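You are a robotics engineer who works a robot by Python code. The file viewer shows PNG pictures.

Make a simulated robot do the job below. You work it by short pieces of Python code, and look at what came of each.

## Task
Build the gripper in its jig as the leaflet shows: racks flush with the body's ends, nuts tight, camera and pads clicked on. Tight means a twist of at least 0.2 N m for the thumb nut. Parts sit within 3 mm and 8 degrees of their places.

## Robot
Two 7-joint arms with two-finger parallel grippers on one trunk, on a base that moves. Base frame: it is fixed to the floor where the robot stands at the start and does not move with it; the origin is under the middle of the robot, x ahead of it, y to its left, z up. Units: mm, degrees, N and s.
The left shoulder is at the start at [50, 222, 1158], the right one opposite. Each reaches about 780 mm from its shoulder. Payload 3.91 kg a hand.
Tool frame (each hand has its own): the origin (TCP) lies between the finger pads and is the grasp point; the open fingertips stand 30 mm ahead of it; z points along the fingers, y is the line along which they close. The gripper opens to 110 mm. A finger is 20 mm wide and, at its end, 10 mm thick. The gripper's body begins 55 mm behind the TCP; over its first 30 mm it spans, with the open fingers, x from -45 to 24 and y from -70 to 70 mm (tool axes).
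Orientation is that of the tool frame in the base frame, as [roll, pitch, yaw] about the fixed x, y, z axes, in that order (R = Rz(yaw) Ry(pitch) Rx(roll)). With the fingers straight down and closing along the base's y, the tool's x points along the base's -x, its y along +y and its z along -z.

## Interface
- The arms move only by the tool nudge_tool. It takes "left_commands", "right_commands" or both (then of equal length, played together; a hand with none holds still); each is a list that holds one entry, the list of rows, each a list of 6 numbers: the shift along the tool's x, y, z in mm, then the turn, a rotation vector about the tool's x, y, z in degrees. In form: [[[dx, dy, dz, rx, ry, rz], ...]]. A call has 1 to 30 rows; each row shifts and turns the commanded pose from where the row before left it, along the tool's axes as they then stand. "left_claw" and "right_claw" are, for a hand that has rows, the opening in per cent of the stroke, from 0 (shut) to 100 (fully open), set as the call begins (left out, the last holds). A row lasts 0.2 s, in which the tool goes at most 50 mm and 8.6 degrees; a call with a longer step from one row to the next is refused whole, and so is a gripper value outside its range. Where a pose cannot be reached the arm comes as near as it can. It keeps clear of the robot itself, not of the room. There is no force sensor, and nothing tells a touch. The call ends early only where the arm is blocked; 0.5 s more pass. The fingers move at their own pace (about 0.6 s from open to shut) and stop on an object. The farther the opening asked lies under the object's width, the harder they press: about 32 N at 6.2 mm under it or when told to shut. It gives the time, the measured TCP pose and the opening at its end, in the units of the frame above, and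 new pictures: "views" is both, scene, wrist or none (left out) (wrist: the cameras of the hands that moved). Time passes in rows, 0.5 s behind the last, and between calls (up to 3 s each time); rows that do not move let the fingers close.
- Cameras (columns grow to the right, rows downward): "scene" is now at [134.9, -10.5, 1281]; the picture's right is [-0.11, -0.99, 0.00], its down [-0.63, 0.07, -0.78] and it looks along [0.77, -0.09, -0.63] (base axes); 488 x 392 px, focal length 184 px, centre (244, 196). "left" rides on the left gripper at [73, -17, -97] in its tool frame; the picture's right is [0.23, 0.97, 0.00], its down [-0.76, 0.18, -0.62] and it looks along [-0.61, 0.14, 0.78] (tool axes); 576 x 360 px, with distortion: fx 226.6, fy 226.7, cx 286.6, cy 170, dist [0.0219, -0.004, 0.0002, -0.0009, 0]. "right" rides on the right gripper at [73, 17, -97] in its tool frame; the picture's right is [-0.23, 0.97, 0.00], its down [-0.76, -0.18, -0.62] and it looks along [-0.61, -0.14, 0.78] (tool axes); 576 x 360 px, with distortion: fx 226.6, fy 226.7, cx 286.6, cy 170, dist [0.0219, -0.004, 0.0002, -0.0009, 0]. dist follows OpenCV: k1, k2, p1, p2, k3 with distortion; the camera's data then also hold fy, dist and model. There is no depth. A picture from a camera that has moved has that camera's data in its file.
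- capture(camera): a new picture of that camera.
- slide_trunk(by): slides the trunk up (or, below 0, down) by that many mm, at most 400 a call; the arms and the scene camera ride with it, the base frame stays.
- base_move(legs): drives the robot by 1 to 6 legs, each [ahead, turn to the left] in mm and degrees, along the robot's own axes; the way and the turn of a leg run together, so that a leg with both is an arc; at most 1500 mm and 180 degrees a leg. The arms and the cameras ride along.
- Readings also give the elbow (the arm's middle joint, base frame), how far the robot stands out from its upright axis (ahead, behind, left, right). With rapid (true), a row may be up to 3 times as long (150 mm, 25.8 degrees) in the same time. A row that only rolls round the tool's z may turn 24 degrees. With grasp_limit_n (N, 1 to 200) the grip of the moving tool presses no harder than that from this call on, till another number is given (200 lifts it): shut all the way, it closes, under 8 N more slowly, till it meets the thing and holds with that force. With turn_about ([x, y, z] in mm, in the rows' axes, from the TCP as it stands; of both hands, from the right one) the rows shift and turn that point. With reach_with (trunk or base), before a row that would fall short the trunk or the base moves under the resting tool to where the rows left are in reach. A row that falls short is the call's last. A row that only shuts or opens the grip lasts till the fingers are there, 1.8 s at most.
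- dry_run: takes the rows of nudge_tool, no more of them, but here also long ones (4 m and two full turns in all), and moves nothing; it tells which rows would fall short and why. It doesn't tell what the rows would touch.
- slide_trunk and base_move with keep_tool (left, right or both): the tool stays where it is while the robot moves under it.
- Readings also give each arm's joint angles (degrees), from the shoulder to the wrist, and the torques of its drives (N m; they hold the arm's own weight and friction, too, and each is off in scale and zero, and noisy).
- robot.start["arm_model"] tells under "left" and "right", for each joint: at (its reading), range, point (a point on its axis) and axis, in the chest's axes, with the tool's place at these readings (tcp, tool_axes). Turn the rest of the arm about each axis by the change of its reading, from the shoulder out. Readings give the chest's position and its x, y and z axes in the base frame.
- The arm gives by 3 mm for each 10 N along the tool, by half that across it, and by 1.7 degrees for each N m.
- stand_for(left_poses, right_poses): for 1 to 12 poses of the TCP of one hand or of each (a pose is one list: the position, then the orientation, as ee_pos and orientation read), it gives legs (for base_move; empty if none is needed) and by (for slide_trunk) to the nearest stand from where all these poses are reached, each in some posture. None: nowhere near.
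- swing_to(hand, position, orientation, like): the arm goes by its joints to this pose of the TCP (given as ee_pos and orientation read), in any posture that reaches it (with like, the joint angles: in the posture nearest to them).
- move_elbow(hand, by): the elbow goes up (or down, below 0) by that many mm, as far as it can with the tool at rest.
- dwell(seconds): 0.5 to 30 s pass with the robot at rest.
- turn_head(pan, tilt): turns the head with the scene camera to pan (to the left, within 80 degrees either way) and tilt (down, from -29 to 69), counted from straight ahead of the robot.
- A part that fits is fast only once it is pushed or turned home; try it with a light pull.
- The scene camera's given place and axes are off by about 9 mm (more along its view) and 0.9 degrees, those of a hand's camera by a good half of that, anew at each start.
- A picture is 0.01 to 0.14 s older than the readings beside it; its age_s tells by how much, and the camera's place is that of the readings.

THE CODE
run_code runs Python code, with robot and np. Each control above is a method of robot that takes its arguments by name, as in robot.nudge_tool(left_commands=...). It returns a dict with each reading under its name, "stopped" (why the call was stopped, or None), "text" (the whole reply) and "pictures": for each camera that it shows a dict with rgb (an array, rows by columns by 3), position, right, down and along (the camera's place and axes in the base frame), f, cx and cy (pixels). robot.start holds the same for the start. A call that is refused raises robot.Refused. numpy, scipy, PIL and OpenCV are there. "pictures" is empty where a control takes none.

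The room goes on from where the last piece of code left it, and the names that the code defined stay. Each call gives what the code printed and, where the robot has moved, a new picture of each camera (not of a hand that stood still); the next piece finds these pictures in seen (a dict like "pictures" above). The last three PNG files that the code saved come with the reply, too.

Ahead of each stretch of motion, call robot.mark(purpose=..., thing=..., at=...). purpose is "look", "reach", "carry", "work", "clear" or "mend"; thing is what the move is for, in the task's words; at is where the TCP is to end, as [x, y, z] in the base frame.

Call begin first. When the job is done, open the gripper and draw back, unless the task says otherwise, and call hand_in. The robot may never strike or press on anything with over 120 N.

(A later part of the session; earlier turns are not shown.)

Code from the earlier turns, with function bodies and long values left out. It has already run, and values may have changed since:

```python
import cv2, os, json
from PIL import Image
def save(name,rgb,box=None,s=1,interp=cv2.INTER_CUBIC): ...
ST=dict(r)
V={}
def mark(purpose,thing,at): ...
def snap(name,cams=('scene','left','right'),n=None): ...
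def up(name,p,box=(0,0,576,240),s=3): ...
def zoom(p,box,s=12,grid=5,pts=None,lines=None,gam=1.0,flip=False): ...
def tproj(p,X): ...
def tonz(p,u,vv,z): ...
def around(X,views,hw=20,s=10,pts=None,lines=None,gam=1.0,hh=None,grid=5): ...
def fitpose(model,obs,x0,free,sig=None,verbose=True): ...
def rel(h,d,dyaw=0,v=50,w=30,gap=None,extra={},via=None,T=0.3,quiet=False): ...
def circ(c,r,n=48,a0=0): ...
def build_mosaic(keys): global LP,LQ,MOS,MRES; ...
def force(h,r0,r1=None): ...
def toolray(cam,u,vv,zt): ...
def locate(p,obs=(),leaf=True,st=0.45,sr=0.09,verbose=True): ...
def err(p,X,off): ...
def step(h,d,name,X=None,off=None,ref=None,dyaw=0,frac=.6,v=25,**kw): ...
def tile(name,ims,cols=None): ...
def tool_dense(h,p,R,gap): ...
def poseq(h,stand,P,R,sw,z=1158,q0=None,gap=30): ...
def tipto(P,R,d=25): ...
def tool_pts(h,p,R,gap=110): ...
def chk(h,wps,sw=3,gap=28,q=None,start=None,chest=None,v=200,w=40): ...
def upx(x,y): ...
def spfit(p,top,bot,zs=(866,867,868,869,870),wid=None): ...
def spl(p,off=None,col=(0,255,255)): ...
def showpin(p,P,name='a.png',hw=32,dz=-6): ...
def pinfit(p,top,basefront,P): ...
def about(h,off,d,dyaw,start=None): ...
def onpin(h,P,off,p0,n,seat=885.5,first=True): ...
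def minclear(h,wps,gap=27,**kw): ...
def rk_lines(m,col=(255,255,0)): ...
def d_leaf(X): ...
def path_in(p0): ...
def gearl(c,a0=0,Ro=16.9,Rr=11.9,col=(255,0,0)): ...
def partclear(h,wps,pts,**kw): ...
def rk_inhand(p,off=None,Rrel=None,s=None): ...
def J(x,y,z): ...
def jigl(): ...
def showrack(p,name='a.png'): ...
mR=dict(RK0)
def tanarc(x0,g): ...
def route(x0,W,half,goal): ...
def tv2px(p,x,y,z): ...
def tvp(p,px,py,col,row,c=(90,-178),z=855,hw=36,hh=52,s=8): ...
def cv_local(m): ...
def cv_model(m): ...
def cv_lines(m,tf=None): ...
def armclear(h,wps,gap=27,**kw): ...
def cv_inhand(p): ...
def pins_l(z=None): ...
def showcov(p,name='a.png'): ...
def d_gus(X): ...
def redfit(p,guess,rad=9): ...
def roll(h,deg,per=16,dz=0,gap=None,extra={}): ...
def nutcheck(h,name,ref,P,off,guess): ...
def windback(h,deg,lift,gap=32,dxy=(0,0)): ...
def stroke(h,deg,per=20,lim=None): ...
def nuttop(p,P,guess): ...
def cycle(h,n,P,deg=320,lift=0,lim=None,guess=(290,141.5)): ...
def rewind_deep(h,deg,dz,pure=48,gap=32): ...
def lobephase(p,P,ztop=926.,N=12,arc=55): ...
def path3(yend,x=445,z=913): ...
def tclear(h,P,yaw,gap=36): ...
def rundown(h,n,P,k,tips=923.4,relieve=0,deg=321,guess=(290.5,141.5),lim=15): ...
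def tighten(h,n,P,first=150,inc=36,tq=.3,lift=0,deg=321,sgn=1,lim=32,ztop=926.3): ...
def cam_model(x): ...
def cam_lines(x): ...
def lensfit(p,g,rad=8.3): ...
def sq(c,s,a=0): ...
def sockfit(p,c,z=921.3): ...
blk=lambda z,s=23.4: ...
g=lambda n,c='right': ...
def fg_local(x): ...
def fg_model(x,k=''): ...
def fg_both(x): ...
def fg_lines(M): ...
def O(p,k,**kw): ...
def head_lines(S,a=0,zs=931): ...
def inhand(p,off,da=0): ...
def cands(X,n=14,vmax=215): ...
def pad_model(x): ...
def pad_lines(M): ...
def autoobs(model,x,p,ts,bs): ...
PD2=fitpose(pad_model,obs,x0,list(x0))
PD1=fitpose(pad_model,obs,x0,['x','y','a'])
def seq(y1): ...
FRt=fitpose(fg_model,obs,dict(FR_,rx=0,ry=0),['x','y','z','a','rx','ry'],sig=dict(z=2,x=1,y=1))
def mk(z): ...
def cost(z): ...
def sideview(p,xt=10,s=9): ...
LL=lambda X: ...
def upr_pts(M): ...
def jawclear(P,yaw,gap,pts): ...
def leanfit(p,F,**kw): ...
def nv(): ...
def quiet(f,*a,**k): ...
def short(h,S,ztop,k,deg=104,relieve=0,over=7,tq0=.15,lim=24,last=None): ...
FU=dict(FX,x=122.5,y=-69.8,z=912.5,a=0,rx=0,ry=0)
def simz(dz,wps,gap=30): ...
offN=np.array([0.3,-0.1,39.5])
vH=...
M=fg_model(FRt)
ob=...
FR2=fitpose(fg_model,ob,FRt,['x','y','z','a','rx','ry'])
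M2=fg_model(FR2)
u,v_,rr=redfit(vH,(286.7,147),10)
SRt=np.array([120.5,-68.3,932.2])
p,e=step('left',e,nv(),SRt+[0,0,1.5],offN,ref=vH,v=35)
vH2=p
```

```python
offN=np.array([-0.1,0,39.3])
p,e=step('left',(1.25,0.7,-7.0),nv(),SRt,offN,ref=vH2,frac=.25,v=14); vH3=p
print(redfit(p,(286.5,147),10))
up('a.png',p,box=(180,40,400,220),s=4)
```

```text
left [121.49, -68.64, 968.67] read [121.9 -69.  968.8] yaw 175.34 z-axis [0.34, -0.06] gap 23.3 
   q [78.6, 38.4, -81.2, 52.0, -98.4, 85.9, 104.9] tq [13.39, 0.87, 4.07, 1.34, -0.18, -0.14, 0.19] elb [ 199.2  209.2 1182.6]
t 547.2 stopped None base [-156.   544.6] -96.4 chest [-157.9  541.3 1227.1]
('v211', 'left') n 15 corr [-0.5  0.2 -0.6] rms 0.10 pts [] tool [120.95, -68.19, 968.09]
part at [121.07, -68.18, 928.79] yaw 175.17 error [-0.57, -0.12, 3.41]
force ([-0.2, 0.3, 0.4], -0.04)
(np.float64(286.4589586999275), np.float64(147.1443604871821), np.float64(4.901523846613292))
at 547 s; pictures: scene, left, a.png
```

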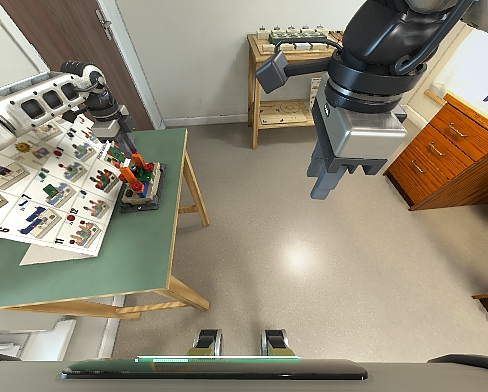

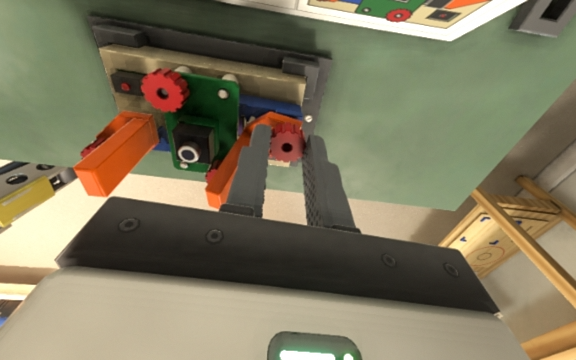

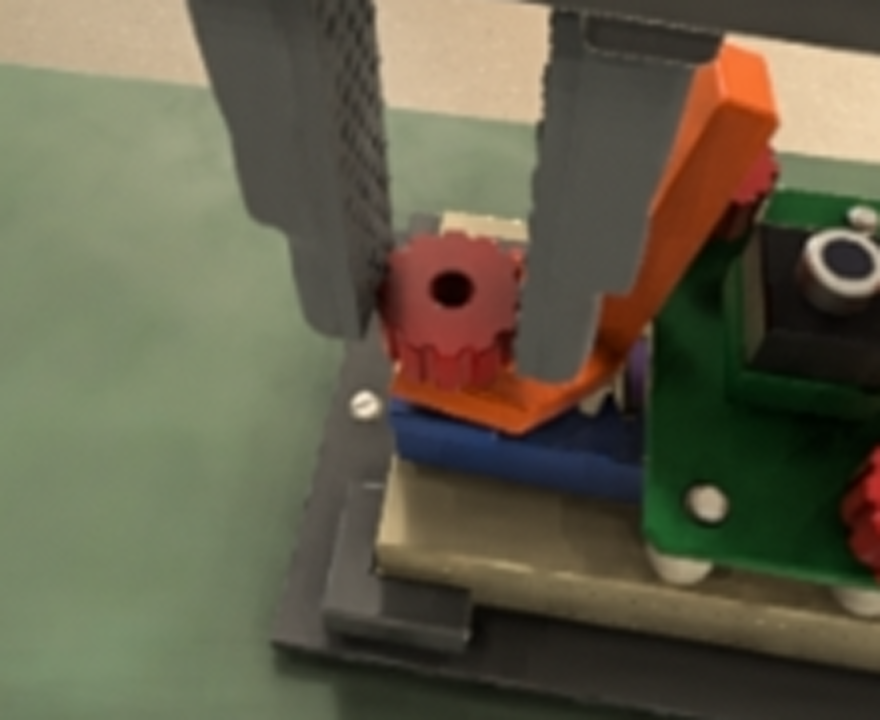

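```python
p,e=step('left',(0.2,-0.4,-4.6),nv(),SRt,offN,ref=vH3,frac=.5,v=8); vH4=p
print(redfit(p,(286.5,147),10))
tile('a.png',[zoom(q_,(180,80,330,220),s=5,flip=True,gam=.8,lines=[(tproj(q_,l),c_) for l,c_ in fg_lines(M2)[2:3]]) for q_ in (vH3,p)],cols=2)
```

```text
left [121.29, -68.49, 963.92] read [120.7 -69.8 963.6] yaw 175.19 z-axis [0.6, -0.06] gap 23.3 
   q [78.2, 38.2, -81.3, 51.7, -98.6, 85.4, 104.8] tq [13.17, 1.03, 3.79, 0.68, 0.12, -0.17, 0.17] elb [ 196.3  208.1 1182.4]
t 548.5 stopped None base [-156.   544.6] -96.4 chest [-158.   541.5 1227.1]
('v212', 'left') n 14 corr [-0.5  0.2 -0.3] rms 0.09 pts [] tool [120.62, -68.12, 963.69]
part at [120.84, -68.15, 924.39] yaw 175.13 error [-0.34, -0.15, 7.81]
force ([0.6, -0.2, 0.8], 0.0)
(np.float64(286.5187922739), np.float64(147.2665086116728), np.float64(4.876005279769743))
at 549 s; pictures: scene, left, a.png
```

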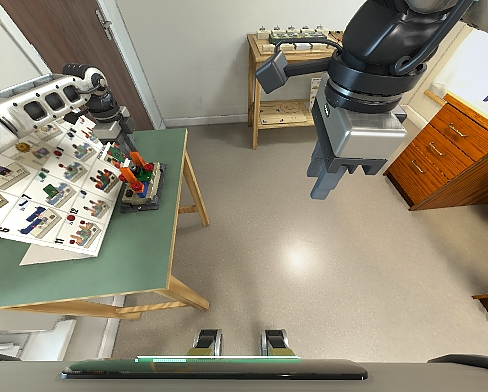

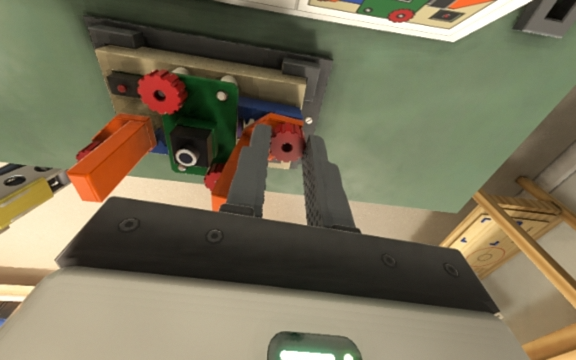

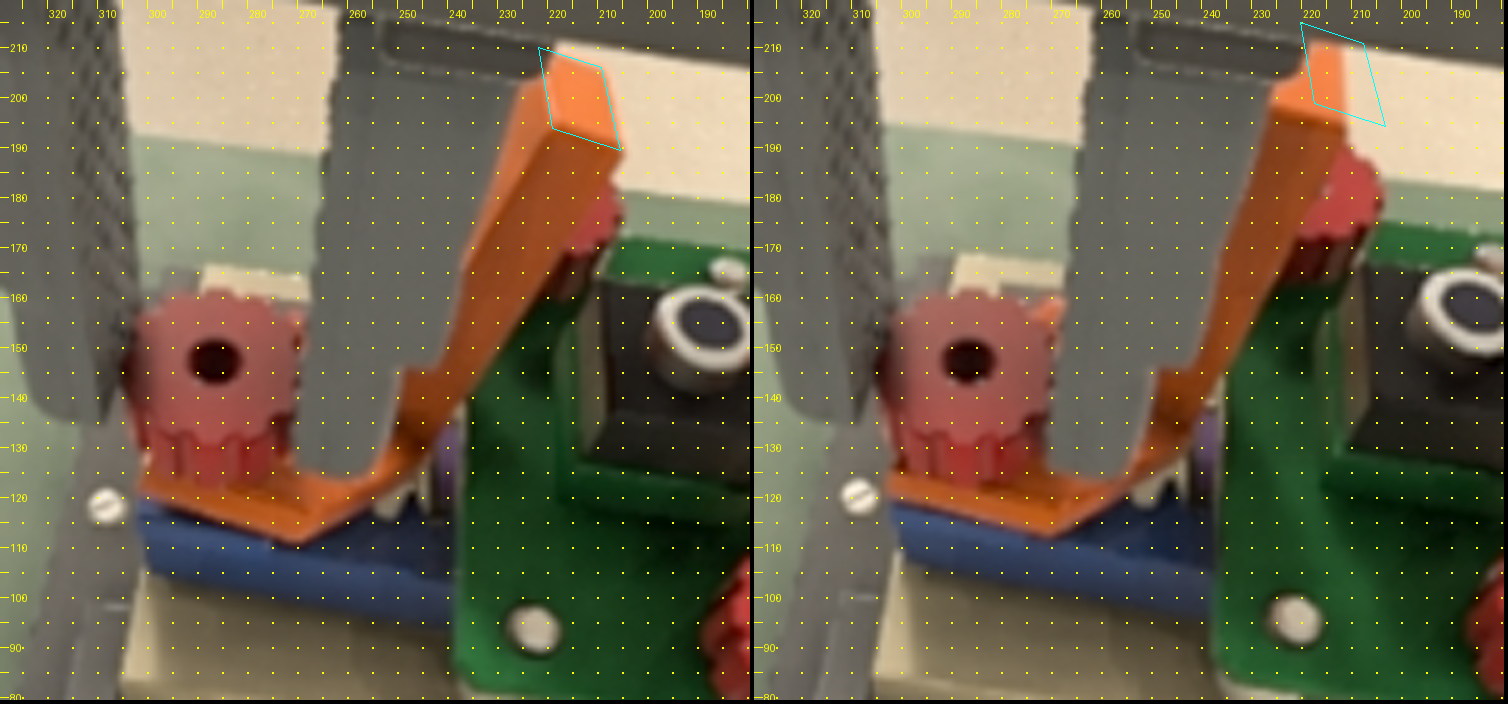

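```python
mark('work','thumb nut on the rear finger stud',(122,-69.5,962))
p,e=step('left',(0.9,-1.0,-2.4),nv(),SRt,offN,ref=vH3,frac=.5,v=8); vH5=p
print(redfit(p,(286.5,147),10))
```

```text
left [121.38, -69.28, 963.44] read [121.  -70.1 963.5] yaw 175.16 z-axis [0.37, 0.02] gap 23.3 
   q [78.1, 37.9, -81.2, 50.9, -98.4, 85.4, 104.3] tq [11.3, 1.1, 2.95, 0.6, -0.31, -0.36, 0.19] elb [ 190.9  209.3 1179.6]
t 549.4 stopped None base [-156.   544.6] -96.4 chest [-157.8  542.1 1227.2]
('v213', 'left') n 14 corr [-0.3  0.3 -0.1] rms 0.08 pts [] tool [120.94, -68.81, 963.43]
part at [121.03, -68.71, 924.13] yaw 175.14 error [-0.53, 0.41, 8.07]
force ([-0.6, 1.4, 4.9], -0.01)
(np.float64(286.53438249618375), np.float64(147.23260885367446), np.float64(4.871792102349166))
at 549 s; pictures: scene
```

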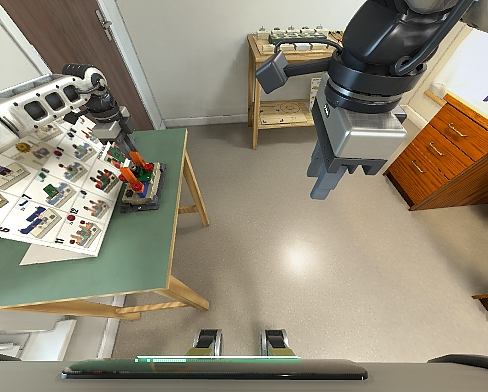

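```python
roll('left',106,per=18)
b=snap(nv(),('left',))['left']; locate(b); err(b,SRt,offN); print(force('left',vH3['st']),redfit(b,(286.5,147),10),ST['left_joint torques'][6]); vS0=b
up('a.png',b,box=(130,20,450,260),s=3)
tile('b.png',around((122,-75,900),[b],hw=35,s=10,lines=rk_lines(mR)))
```

```text
left [120.78, -69.07, 963.68] read [121.8 -69.1 963.8] yaw 69.16 z-axis [0.01, -0.15] gap 23.3 
   q [79.0, 38.1, -83.2, 51.0, -96.7, 84.5, -1.6] tq [10.46, 1.6, 3.0, 0.56, -0.19, -0.36, 0.05] elb [ 196.2  206.9 1183.6]
t 551.0 stopped None base [-156.   544.6] -96.4 chest [-157.8  542.  1227.2]
('v214', 'left') n 72 corr [-0.2 -0.1  0.1] rms 0.15 pts [] tool [120.5, -68.93, 963.86]
part at [120.57, -68.85, 924.56] yaw 69.22 error [-0.07, 0.55, 7.64]
([-0.3, 1.2, 5.8], 0.12) (np.float64(290.1950495527382), np.float64(148.3786521011648), np.float64(5.624098724938)) 0.05
at 551 s; pictures: scene, left, a.png, b.png
```

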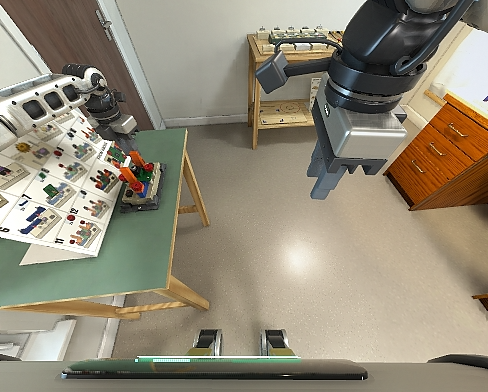

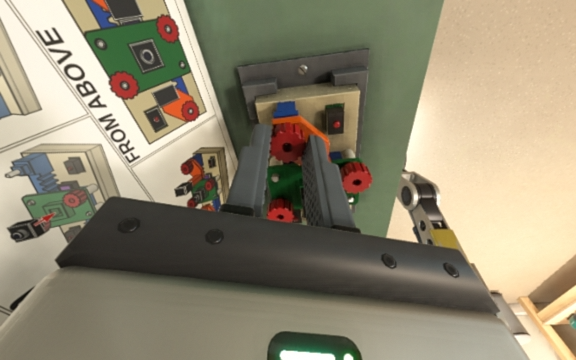

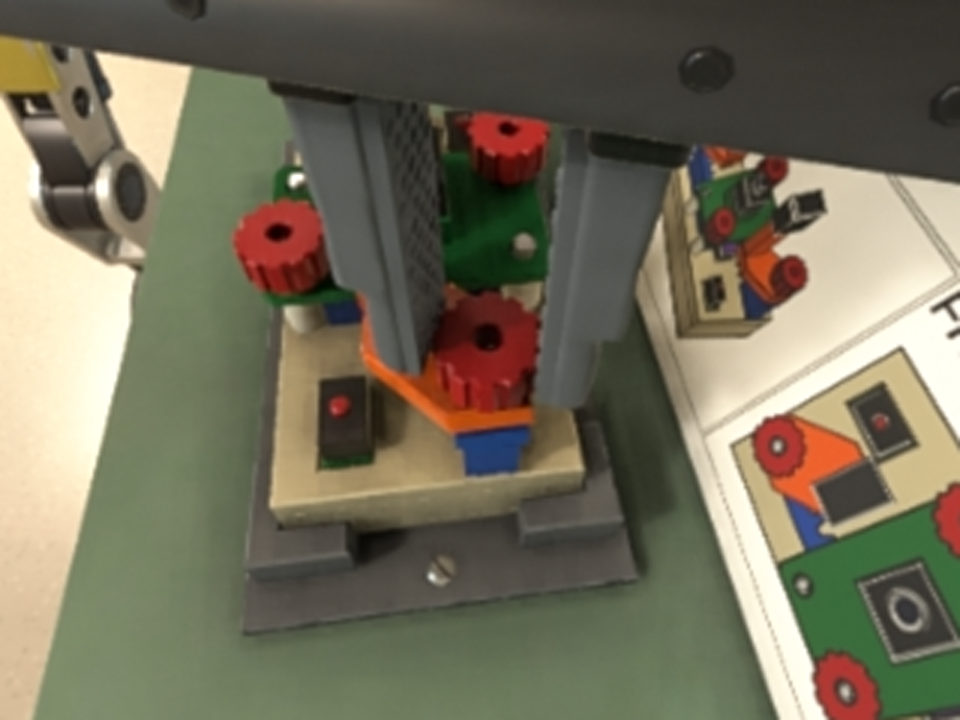

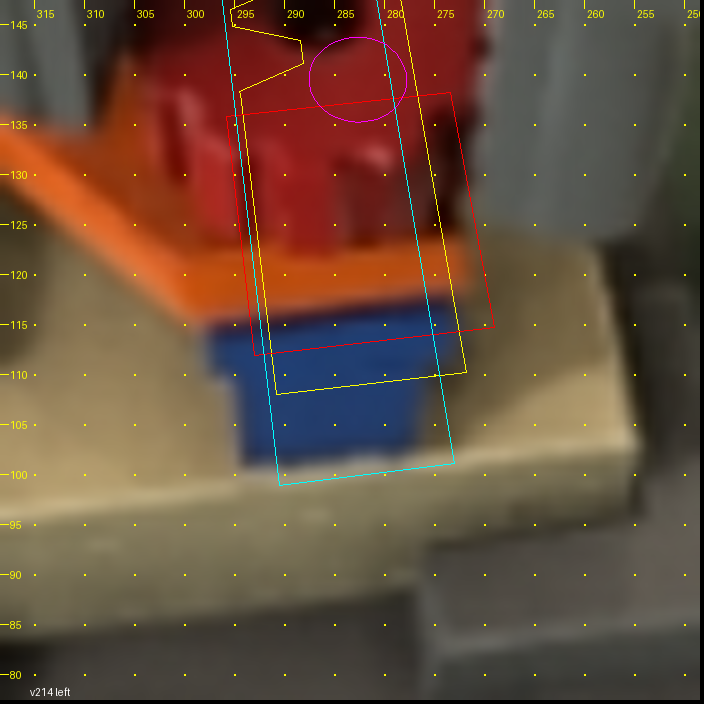

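```python
SRn=np.array([121.6,-69.6,0]); ztop=939.1
a,b,ztop=short('left',SRn,ztop,1,relieve=2.2,last=b)
tile('a.png',[zoom(q_,(240,95,335,190),s=5,flip=True,gam=.8,lines=[(tproj(q_,circ(np.array([120.8,-69,939.1]),r_)),(0,255,0)) for r_ in (3.2,12.5)]) for q_ in (vS0,a,b)],cols=3)
```

```text
v215 open [121.9, -69.7, 962.5] yaw 173.0 | end [122.5, -69.5, 962.3] yaw 68.9 gap 23.8 tq7 0.2 0.14 F [-1.0, -0.3, 2.8] ph 10.5
at 555 s; pictures: scene, a.png
```

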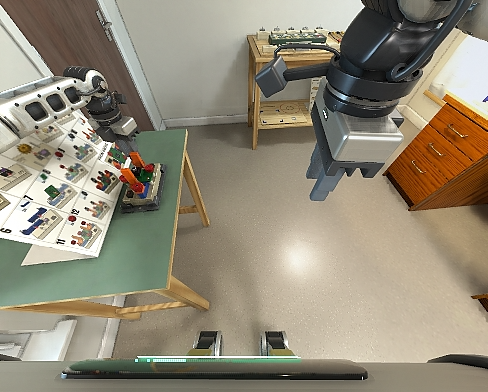

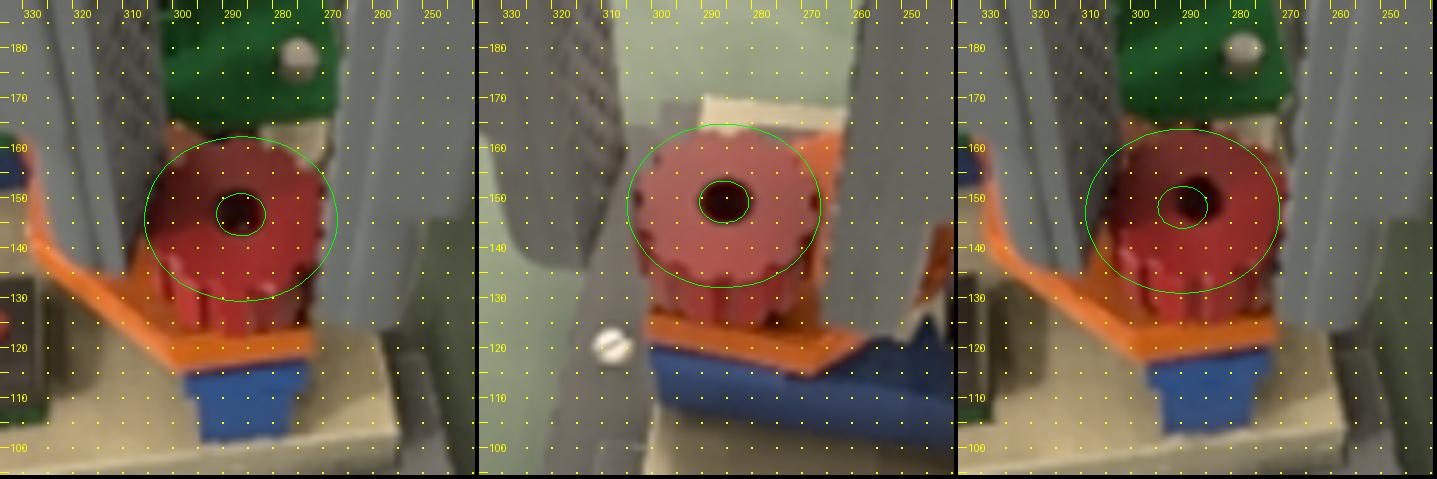

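```python
SRn=np.array([121.8,-69.7,0])
a,b,ztop=short('left',SRn,ztop,5,last=b)
ua=redfit(a,tproj(a,np.r_[SRn[:2],ztop])[0],9); print(ztop,ua,tonz(a,ua[0],ua[1],ztop+.3))
tile('a.png',[zoom(q_,(200,95,335,215),s=5,flip=True,gam=.8,lines=[(tproj(q_,circ(np.r_[SRn[:2],ztop],r_)),(0,255,0)) for r_ in (3.2,12.)]+[(tproj(q_,l),c_) for l,c_ in fg_lines(fg_model(FU))[2:6]]) for q_ in (a,b)],cols=2)
```

```text
v217 open [122.4, -69.2, 960.4] yaw 173.2 | end [121.4, -69.4, 961.3] yaw 69.1 gap 23.3 tq7 0.13 0.2 F [-0.5, 0.4, -0.4] ph 19.2
v219 open [122.4, -69.6, 961.4] yaw 173.1 | end [122.1, -70.0, 961.4] yaw 68.9 gap 24.0 tq7 0.22 0.11 F [-0.9, -0.0, -0.8] ph 11.6
v221 open [122.1, -70.5, 960.7] yaw 173.2 | end [121.5, -70.1, 961.1] yaw 69.0 gap 23.1 tq7 0.19 0.1 F [-0.5, -0.0, -0.1] ph 19.1
v223 open [122.0, -69.0, 960.9] yaw 173.2 | end [122.1, -69.9, 960.6] yaw 69.1 gap 23.5 tq7 0.08 0.07 F [-0.1, 0.2, 0.2] ph 11.6
v225 open [121.8, -69.4, 960.1] yaw 173.1 | end [121.7, -69.8, 961.2] yaw 69.2 gap 23.2 tq7 0.16 0.11 F [0.1, 0.3, -0.3] ph 11.7
937.3666666666667 (np.float64(287.2169489300249), np.float64(147.86398844689512), np.float64(4.875475243865809)) [122.4 -69.7 937.7]
at 576 s; pictures: scene, a.png
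```

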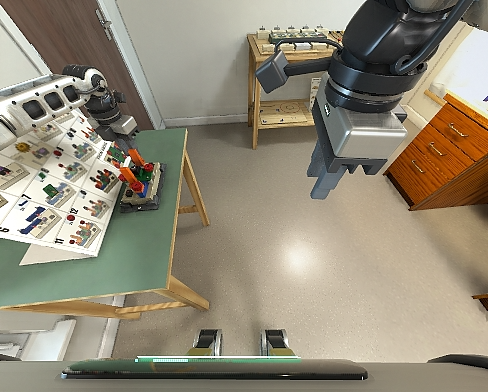

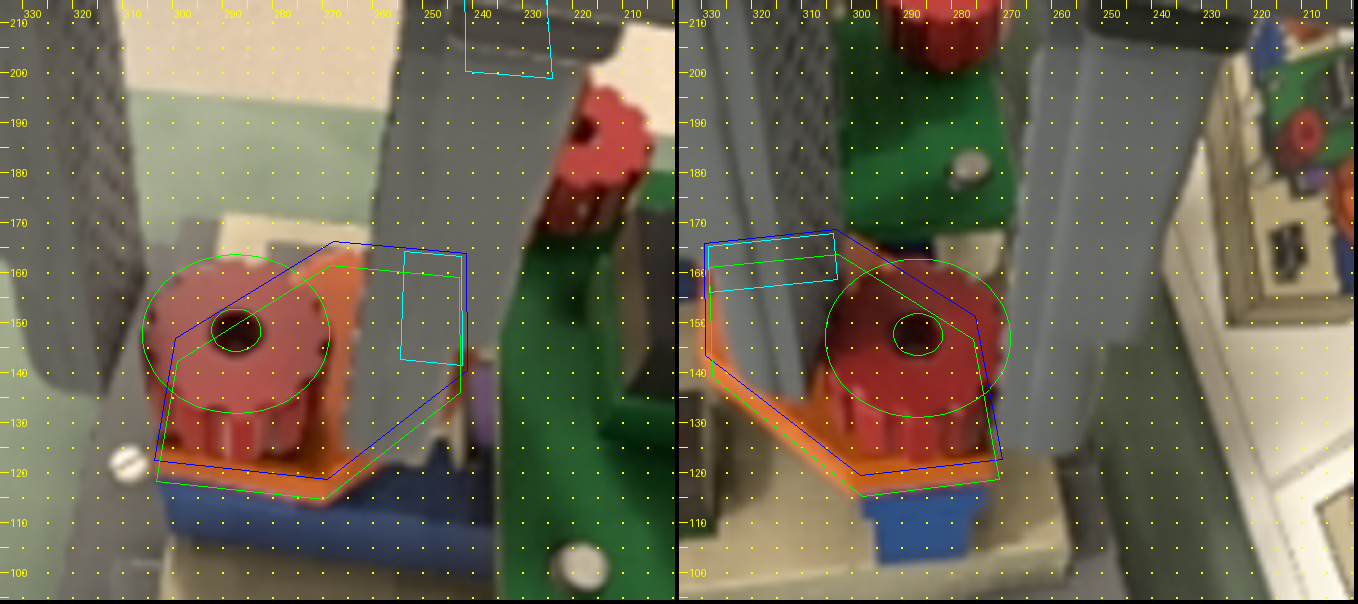

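```python
a,b,ztop=short('left',SRn,ztop,6,last=b)
ua=redfit(a,tproj(a,np.r_[SRn[:2],ztop])[0],9); print(ztop,ua,tonz(a,ua[0],ua[1],ztop+.3))
tile('a.png',[zoom(q_,(200,95,335,215),s=5,flip=True,gam=.8,lines=[(tproj(q_,circ(np.r_[SRn[:2],ztop],r_)),(0,255,0)) for r_ in (3.2,12.)]+[(tproj(q_,l),c_) for l,c_ in fg_lines(fg_model(FU))[2:6]]) for q_ in (a,b)],cols=2)
```

```text
v227 open [122.2, -69.4, 959.5] yaw 173.2 | end [121.8, -69.1, 959.6] yaw 69.1 gap 24.0 tq7 0.19 0.17 F [-0.1, -0.1, -0.0] ph 12.9
v229 open [121.8, -69.4, 959.3] yaw 173.4 | end [121.5, -70.0, 960.1] yaw 69.1 gap 23.8 tq7 0.09 0.13 F [-0.1, 0.2, 0.2] ph 8.1
v231 open [121.8, -69.8, 958.9] yaw 173.0 | end [122.1, -69.5, 959.2] yaw 68.9 gap 23.9 tq7 0.21 0.1 F [-0.5, 0.5, -0.5] ph 13.4
v233 open [121.8, -69.7, 958.9] yaw 173.2 | end [121.7, -69.8, 959.7] yaw 68.9 gap 23.7 tq7 0.18 0.06 F [-0.7, 0.6, -0.0] ph 8.9
v235 open [122.9, -69.1, 958.1] yaw 173.3 | end [121.6, -69.8, 958.6] yaw 68.9 gap 23.6 tq7 0.12 0.13 F [-0.6, 0.4, 0.8] ph 10.5
v237 open [121.7, -69.6, 959.3] yaw 173.2 | end [121.3, -69.5, 959.5] yaw 69.0 gap 23.3 tq7 0.14 0.08 F [-0.3, 0.4, 1.9] ph 8.0
935.6333333333333 (np.float64(287.30937054690185), np.float64(148.54365878826593), np.float64(4.207047331635143)) [121.3 -70.1 935.9]
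at 599 s; pictures: scene, a.png
```

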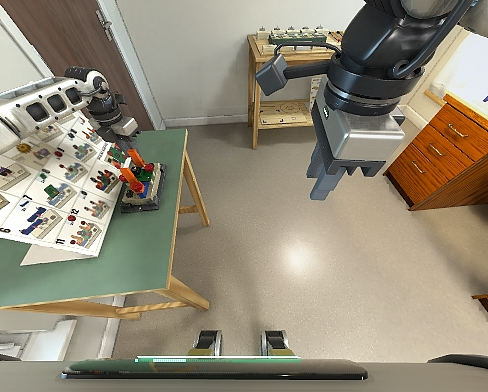

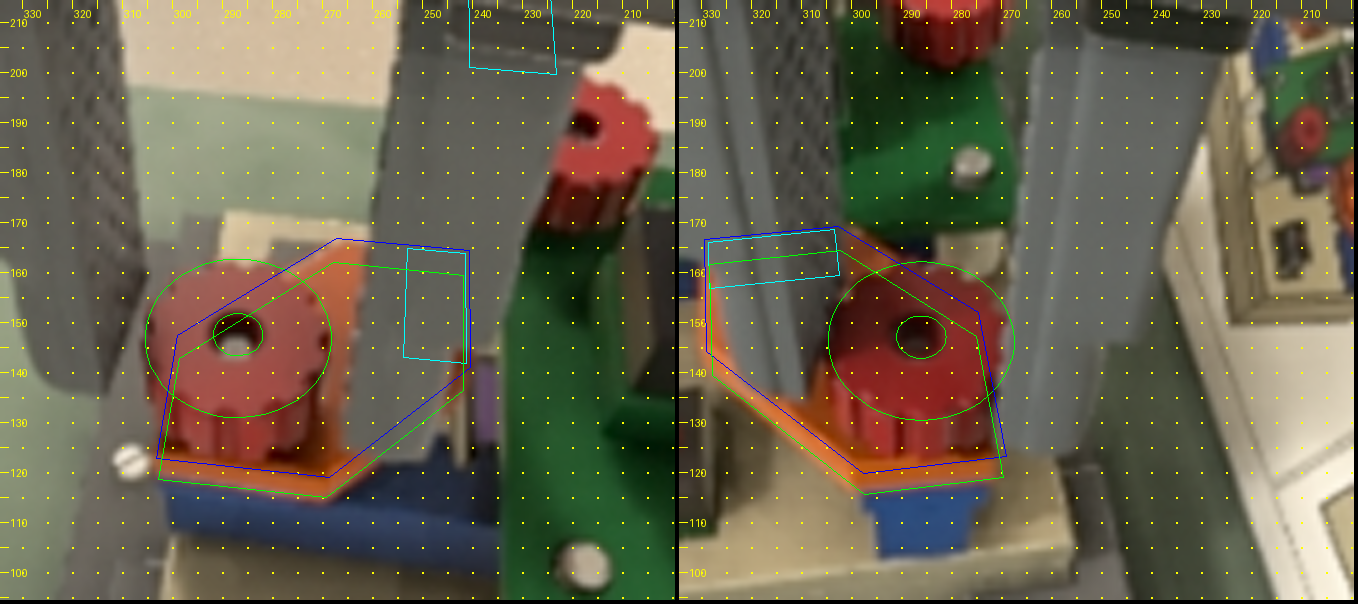

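```python
a,b,ztop=short('left',SRn,ztop,1,last=b,lim=32)
if ST['left_joint torques'][6]>-0.13 and not ST['stopped']:
    a,b,ztop=short('left',SRn,ztop,1,deg=60,last=b,lim=32)
tile('a.png',around((122,-75,900),[b],hw=35,s=10,lines=rk_lines(mR))+around((122,-75,900),[b],hw=35,s=10),cols=2)
```

```text
v239 open [122.1, -69.3, 957.8] yaw 173.3 | end [121.6, -70.0, 959.0] yaw 69.4 gap 23.2 tq7 0.1 0.01 F [-2.3, 0.5, -1.5] ph 0.0
v241 open [123.5, -69.0, 957.8] yaw 129.2 | end [119.4, -69.2, 958.1] yaw 70.0 gap 23.4 tq7 0.09 -0.25 F [-5.5, -0.0, -1.3] ph 1.3
torque or lost
at 607 s; pictures: scene, a.png
```

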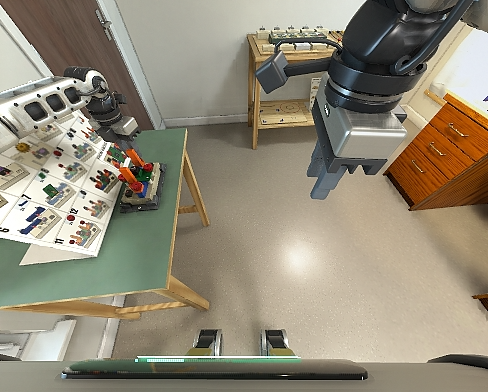

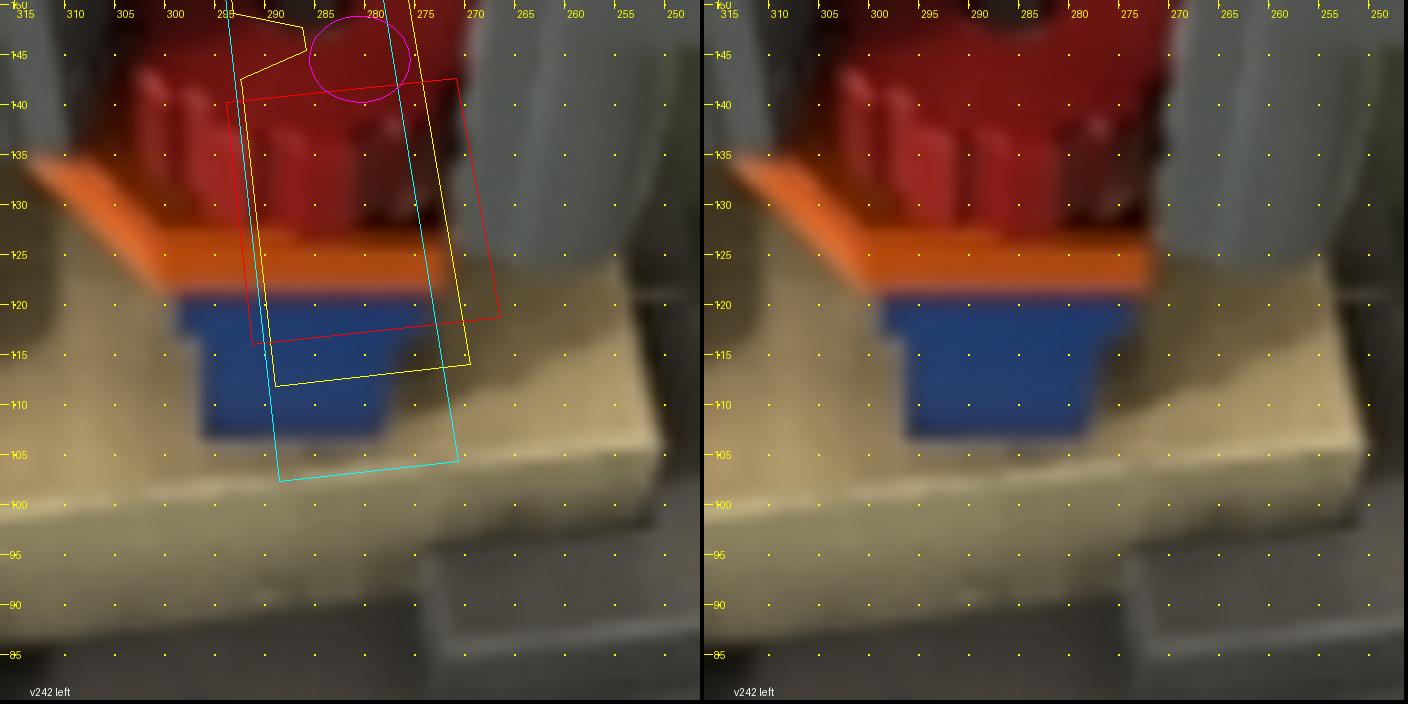

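```python
for k,c_ in (('v242',[(296.2,106.6),(278.3,106.6),(298.5,121),(273.2,121)]),):
    p=V[k]['left']; print(k,[np.round(tonz(p,*q,z),1).tolist() for q,z in zip(c_,(886.8,886.8,912,912))])
print([np.round(tonz(b,*q,886.8),1).tolist() for q in ((310,99.7),(290,102.2),(270,104.3),(251,106.3))])
up('a.png',b,box=(180,50,400,230),s=5)
up('b.png',V['v240']['left'],box=(180,50,400,230),s=5)
```

```text
v242 [[110.4, -75.9, 886.8], [124.4, -77.5, 886.8], [109.8, -75.8, 912.0], [127.5, -77.9, 912.0]]
[[99.3, -80.1, 886.8], [114.9, -80.0, 886.8], [130.6, -80.1, 886.8], [145.7, -80.3, 886.8]]
at 607 s; pictures: a.png, b.png
```

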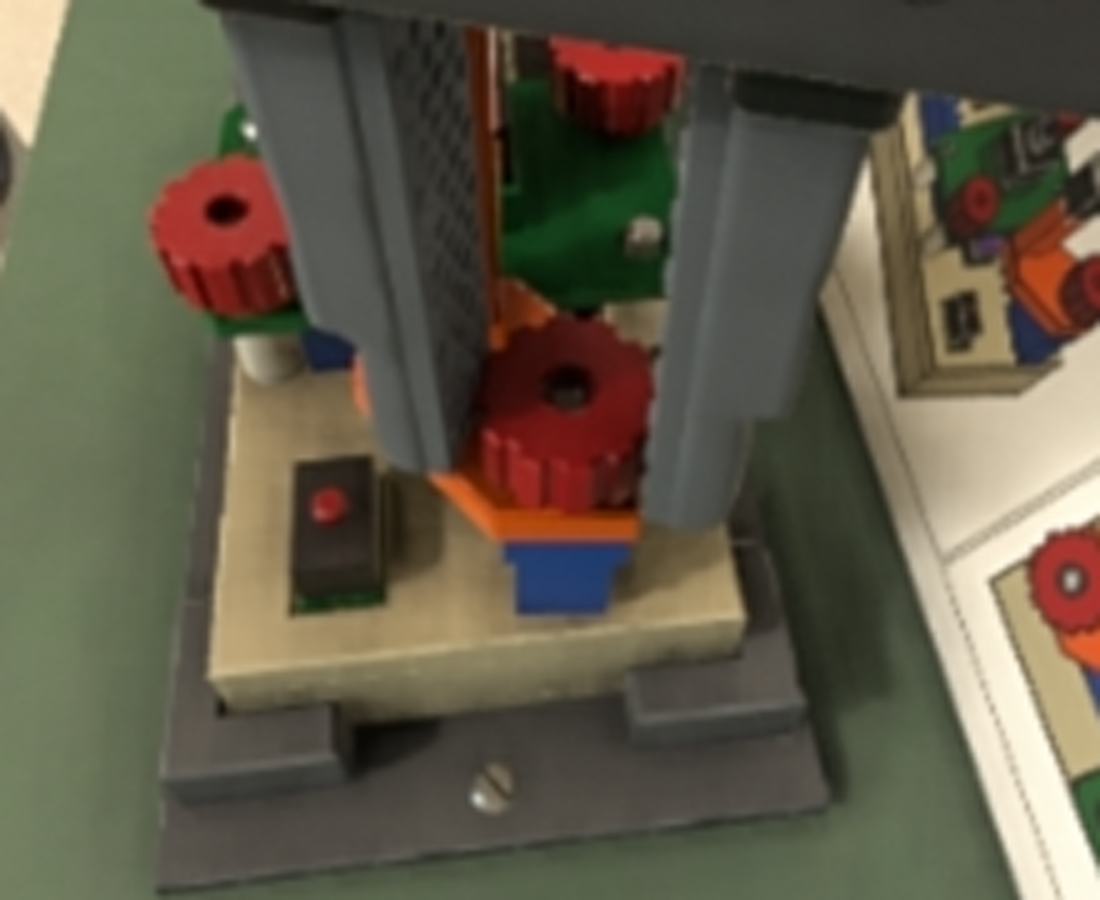

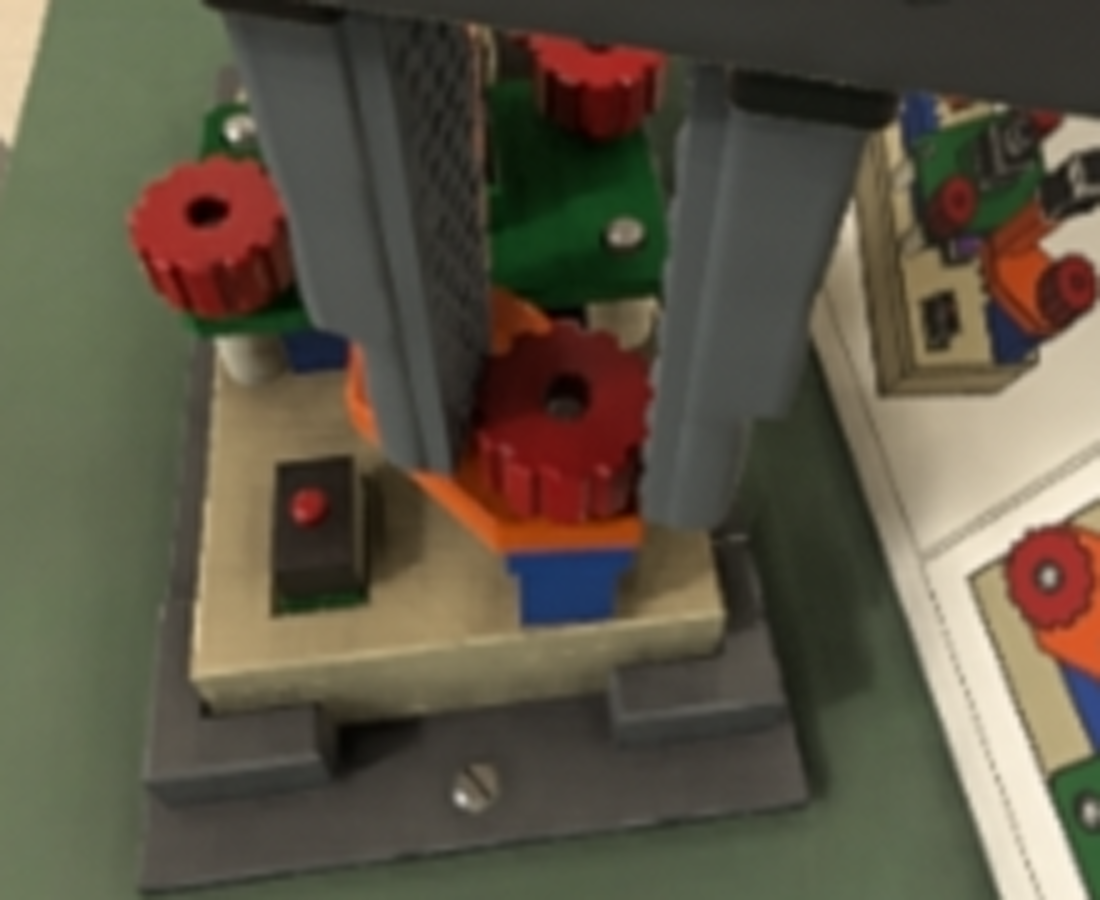

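```python
mark('work','rear rack, back to flush with the body end',(122.3,-72.2,958))
rel('left',(2.3,-3.0,0),dyaw=3.2,v=8,w=8)
c=snap(nv(),('left',))['left']; locate(c); print(force('left',a['st']),ST['left_joint torques'][6])
tile('a.png',around((122,-75,900),[c],hw=35,s=10,lines=rk_lines(mR))+around((122,-75,900),[c],hw=35,s=10),cols=2)
```

```text
left [123.92, -72.29, 957.57] read [124.8 -71.9 957.3] yaw 72.58 z-axis [-0.2, 0.06] gap 23.5 
   q [78.9, 37.3, -84.0, 48.8, -95.9, 83.7, 0.4] tq [14.4, 1.86, 3.5, -0.25, -0.68, -0.09, -0.04] elb [ 192.8  205.1 1182.1]
t 607.6 stopped None base [-155.9  544.6] -96.4 chest [-158.   541.2 1227.1]
('v243', 'left') n 69 corr [-0.8  0.2  0.2] rms 0.13 pts [] tool [123.12, -71.91, 957.87]
([-2.8, 1.3, -0.3], 0.13) -0.04
at 608 s; pictures: scene, left, a.png
```

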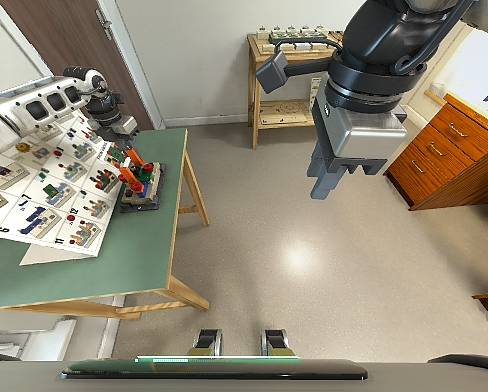

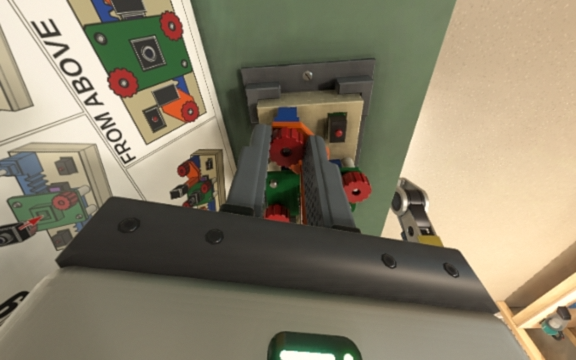

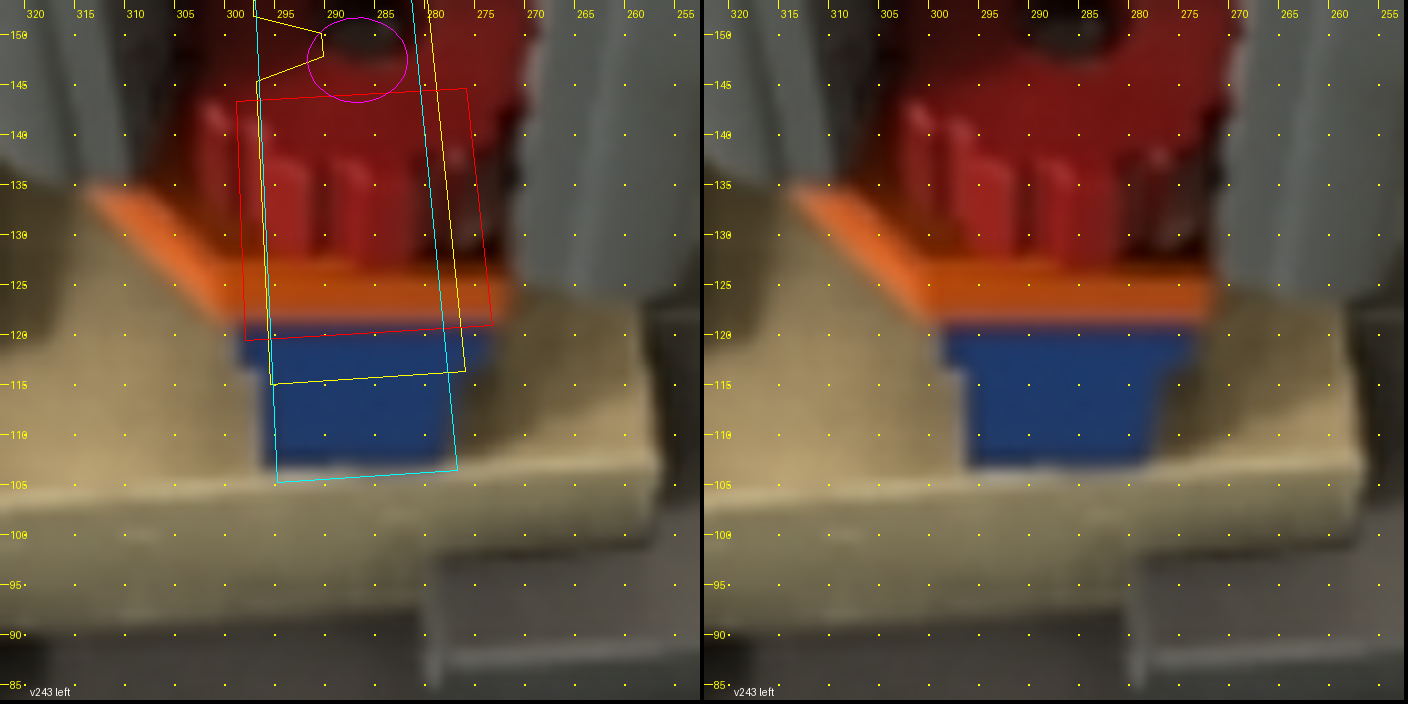

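```python
rel('left',(-0.2,-0.3,0),dyaw=2.4,v=8,w=8)
c=snap(nv(),('left',))['left']; locate(c); print(force('left',a['st']),ST['left_joint torques'][6])
tile('a.png',around((122,-75,900),[c],hw=35,s=10,lines=rk_lines(mR))+around((122,-75,900),[c],hw=35,s=10),cols=2)
up('b.png',c,box=(180,50,400,230),s=5)
```

```text
left [124.76, -73.22, 957.82] read [125.4 -74.8 957.7] yaw 74.50 z-axis [0.25, 0.02] gap 23.5 
   q [79.0, 37.0, -84.1, 48.2, -96.3, 83.7, 2.1] tq [13.69, 0.99, 3.81, 1.01, -0.17, -0.1, 0.13] elb [ 194.6  202.3 1181.7]
t 608.5 stopped None base [-155.9  544.6] -96.3 chest [-158.   542.3 1228.2]
('v244', 'left') n 70 corr [-0.6 -0.1 -0.1] rms 0.14 pts [] tool [124.22, -73.14, 957.86]
([-0.1, 0.5, 0.4], -0.03) 0.13
at 608 s; pictures: scene, a.png, b.png
```

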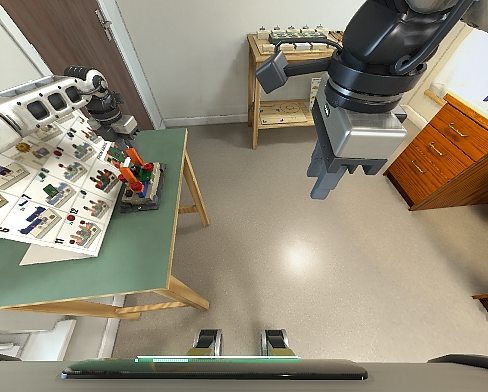

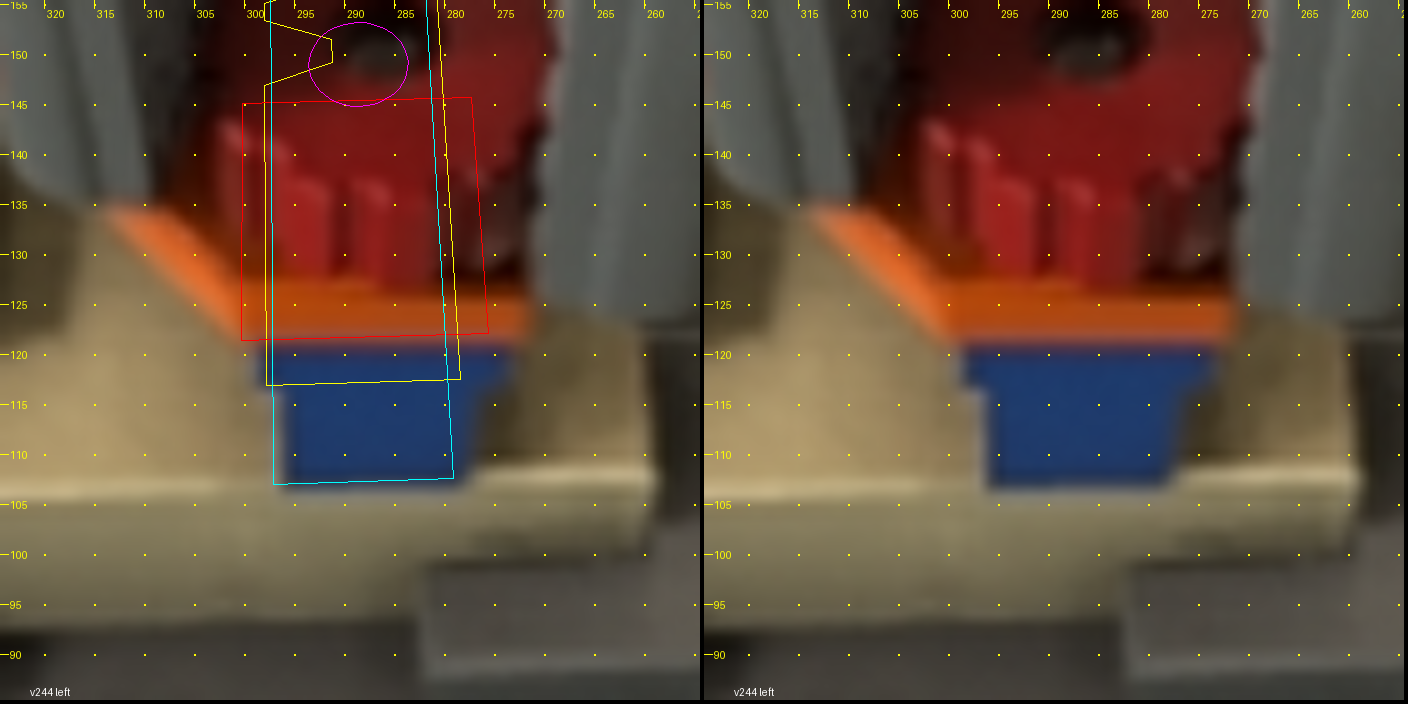

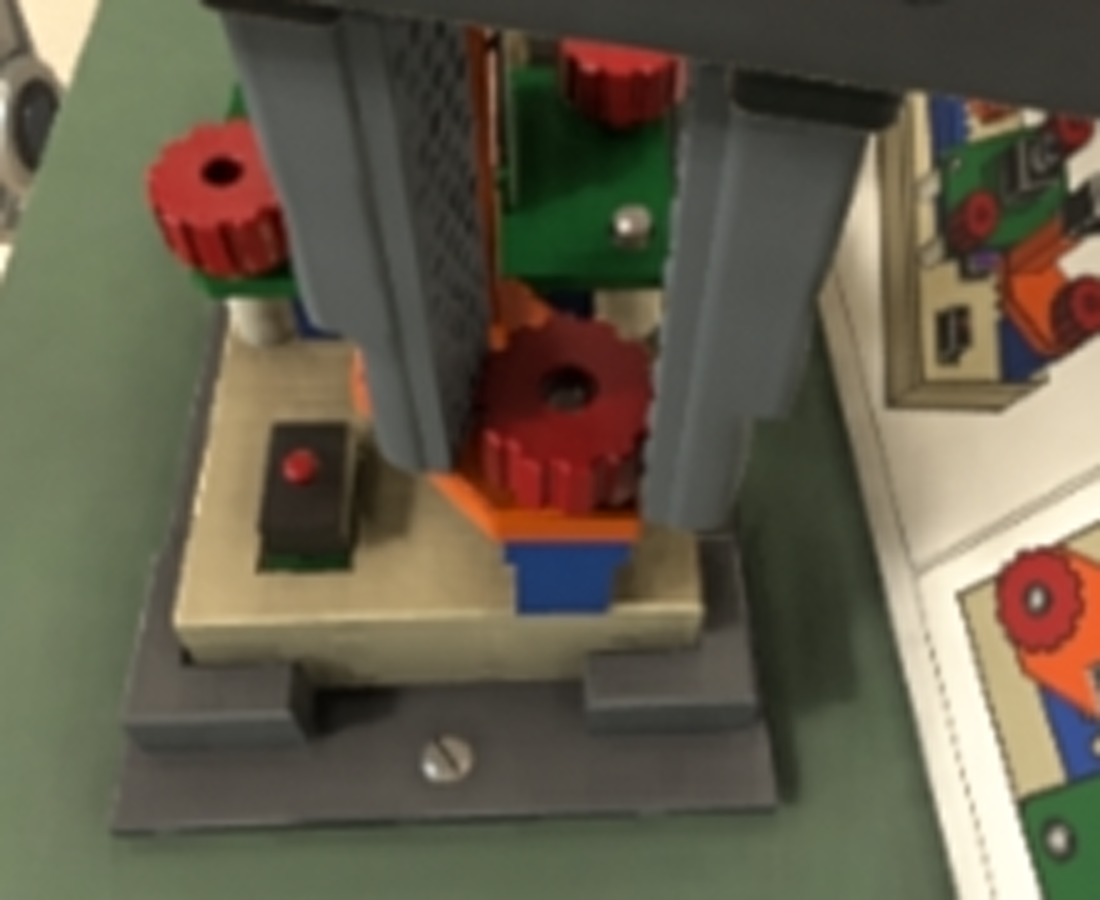

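```python
print(MOS.shape); save('a.png',(np.clip(MOS,0,1)*255).astype(np.uint8),s=1)
print(PD1,PD2)
```

```text
(624, 868, 3)
{'x': np.float64(496.82703928709344), 'y': np.float64(149.87675458769488), 'a': np.float64(89.03839674898444), 'l': np.float64(26.326709170095103), 'w': np.float64(16.28407177063402), 'h': np.float64(24.330983987325837)} {'x': np.float64(429.1272230352152), 'y': np.float64(134.8059187862802), 'a': np.float64(83.17600398288285), 'l': np.float64(26.326709170095103), 'w': np.float64(16.28407177063402), 'h': np.float64(24.330983987325837)}
at 608 s; pictures: a.png
```

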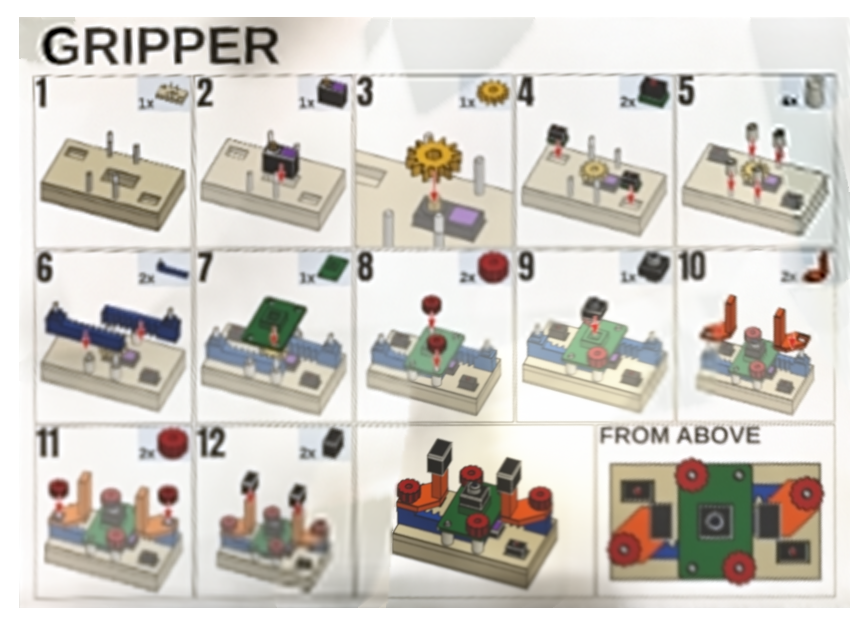

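```python
def leafview(p,x0,x1,y0,y1,s=6):
    # rectified piece of the leaflet, by table y and height up the sheet
    ys=np.arange(y0,y1,-1/s); ts=np.arange(x1,x0,-1/s); Yg,Tg=np.meshgrid(ys,ts); dv=np.array([336-183.5,0,1115-851.]); dv/=np.linalg.norm(dv)
    X=np.array([183.5,0,851])+Tg[...,None]*dv+Yg[...,None]*np.array([0,1.,0]); uv=tproj(p,X.reshape(-1,3)).reshape(X.shape[:2]+(2,)).astype(np.float32)
    return Image.fromarray(cv2.remap(p['rgb'],uv[...,0],uv[...,1],cv2.INTER_CUBIC))
tile('a.png',[leafview(V['v205']['left'],5,105,135,-60,s=5),leafview(V['v214']['left'],5,105,0,-195,s=5)],cols=1)
o=cands(np.array([460,142,865.]),8)
tile('b.png',sum([around(np.array([PD['x'],PD['y'],865]),[V[c_[1]][c_[2]] for c_ in o[:4]],hw=22,s=7,gam=.6) for PD in (PD1,PD2)],[]),cols=4)
```

```text
(173, 'v17', 'left', [188.0, 183.0], [381.0, 239.0, 984.0])
(173, 'v18', 'left', [186.0, 183.0], [381.0, 240.0, 983.0])
(182, 'v73', 'left', [352.0, 192.0], [371.0, 46.0, 991.0])
(182, 'v74', 'left', [352.0, 192.0], [371.0, 46.0, 991.0])
(206, 'v16', 'left', [201.0, 141.0], [385.0, 240.0, 1031.0])
(211, 'v72', 'left', [344.0, 156.0], [375.0, 47.0, 1033.0])
(218, 'v121', 'right', [570.0, 50.0], [354.0, 19.0, 1010.0])
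(425, 'v130', 'right', [23.0, 211.0], [138.0, -63.0, 1052.0])
at 608 s; pictures: a.png, b.png
```

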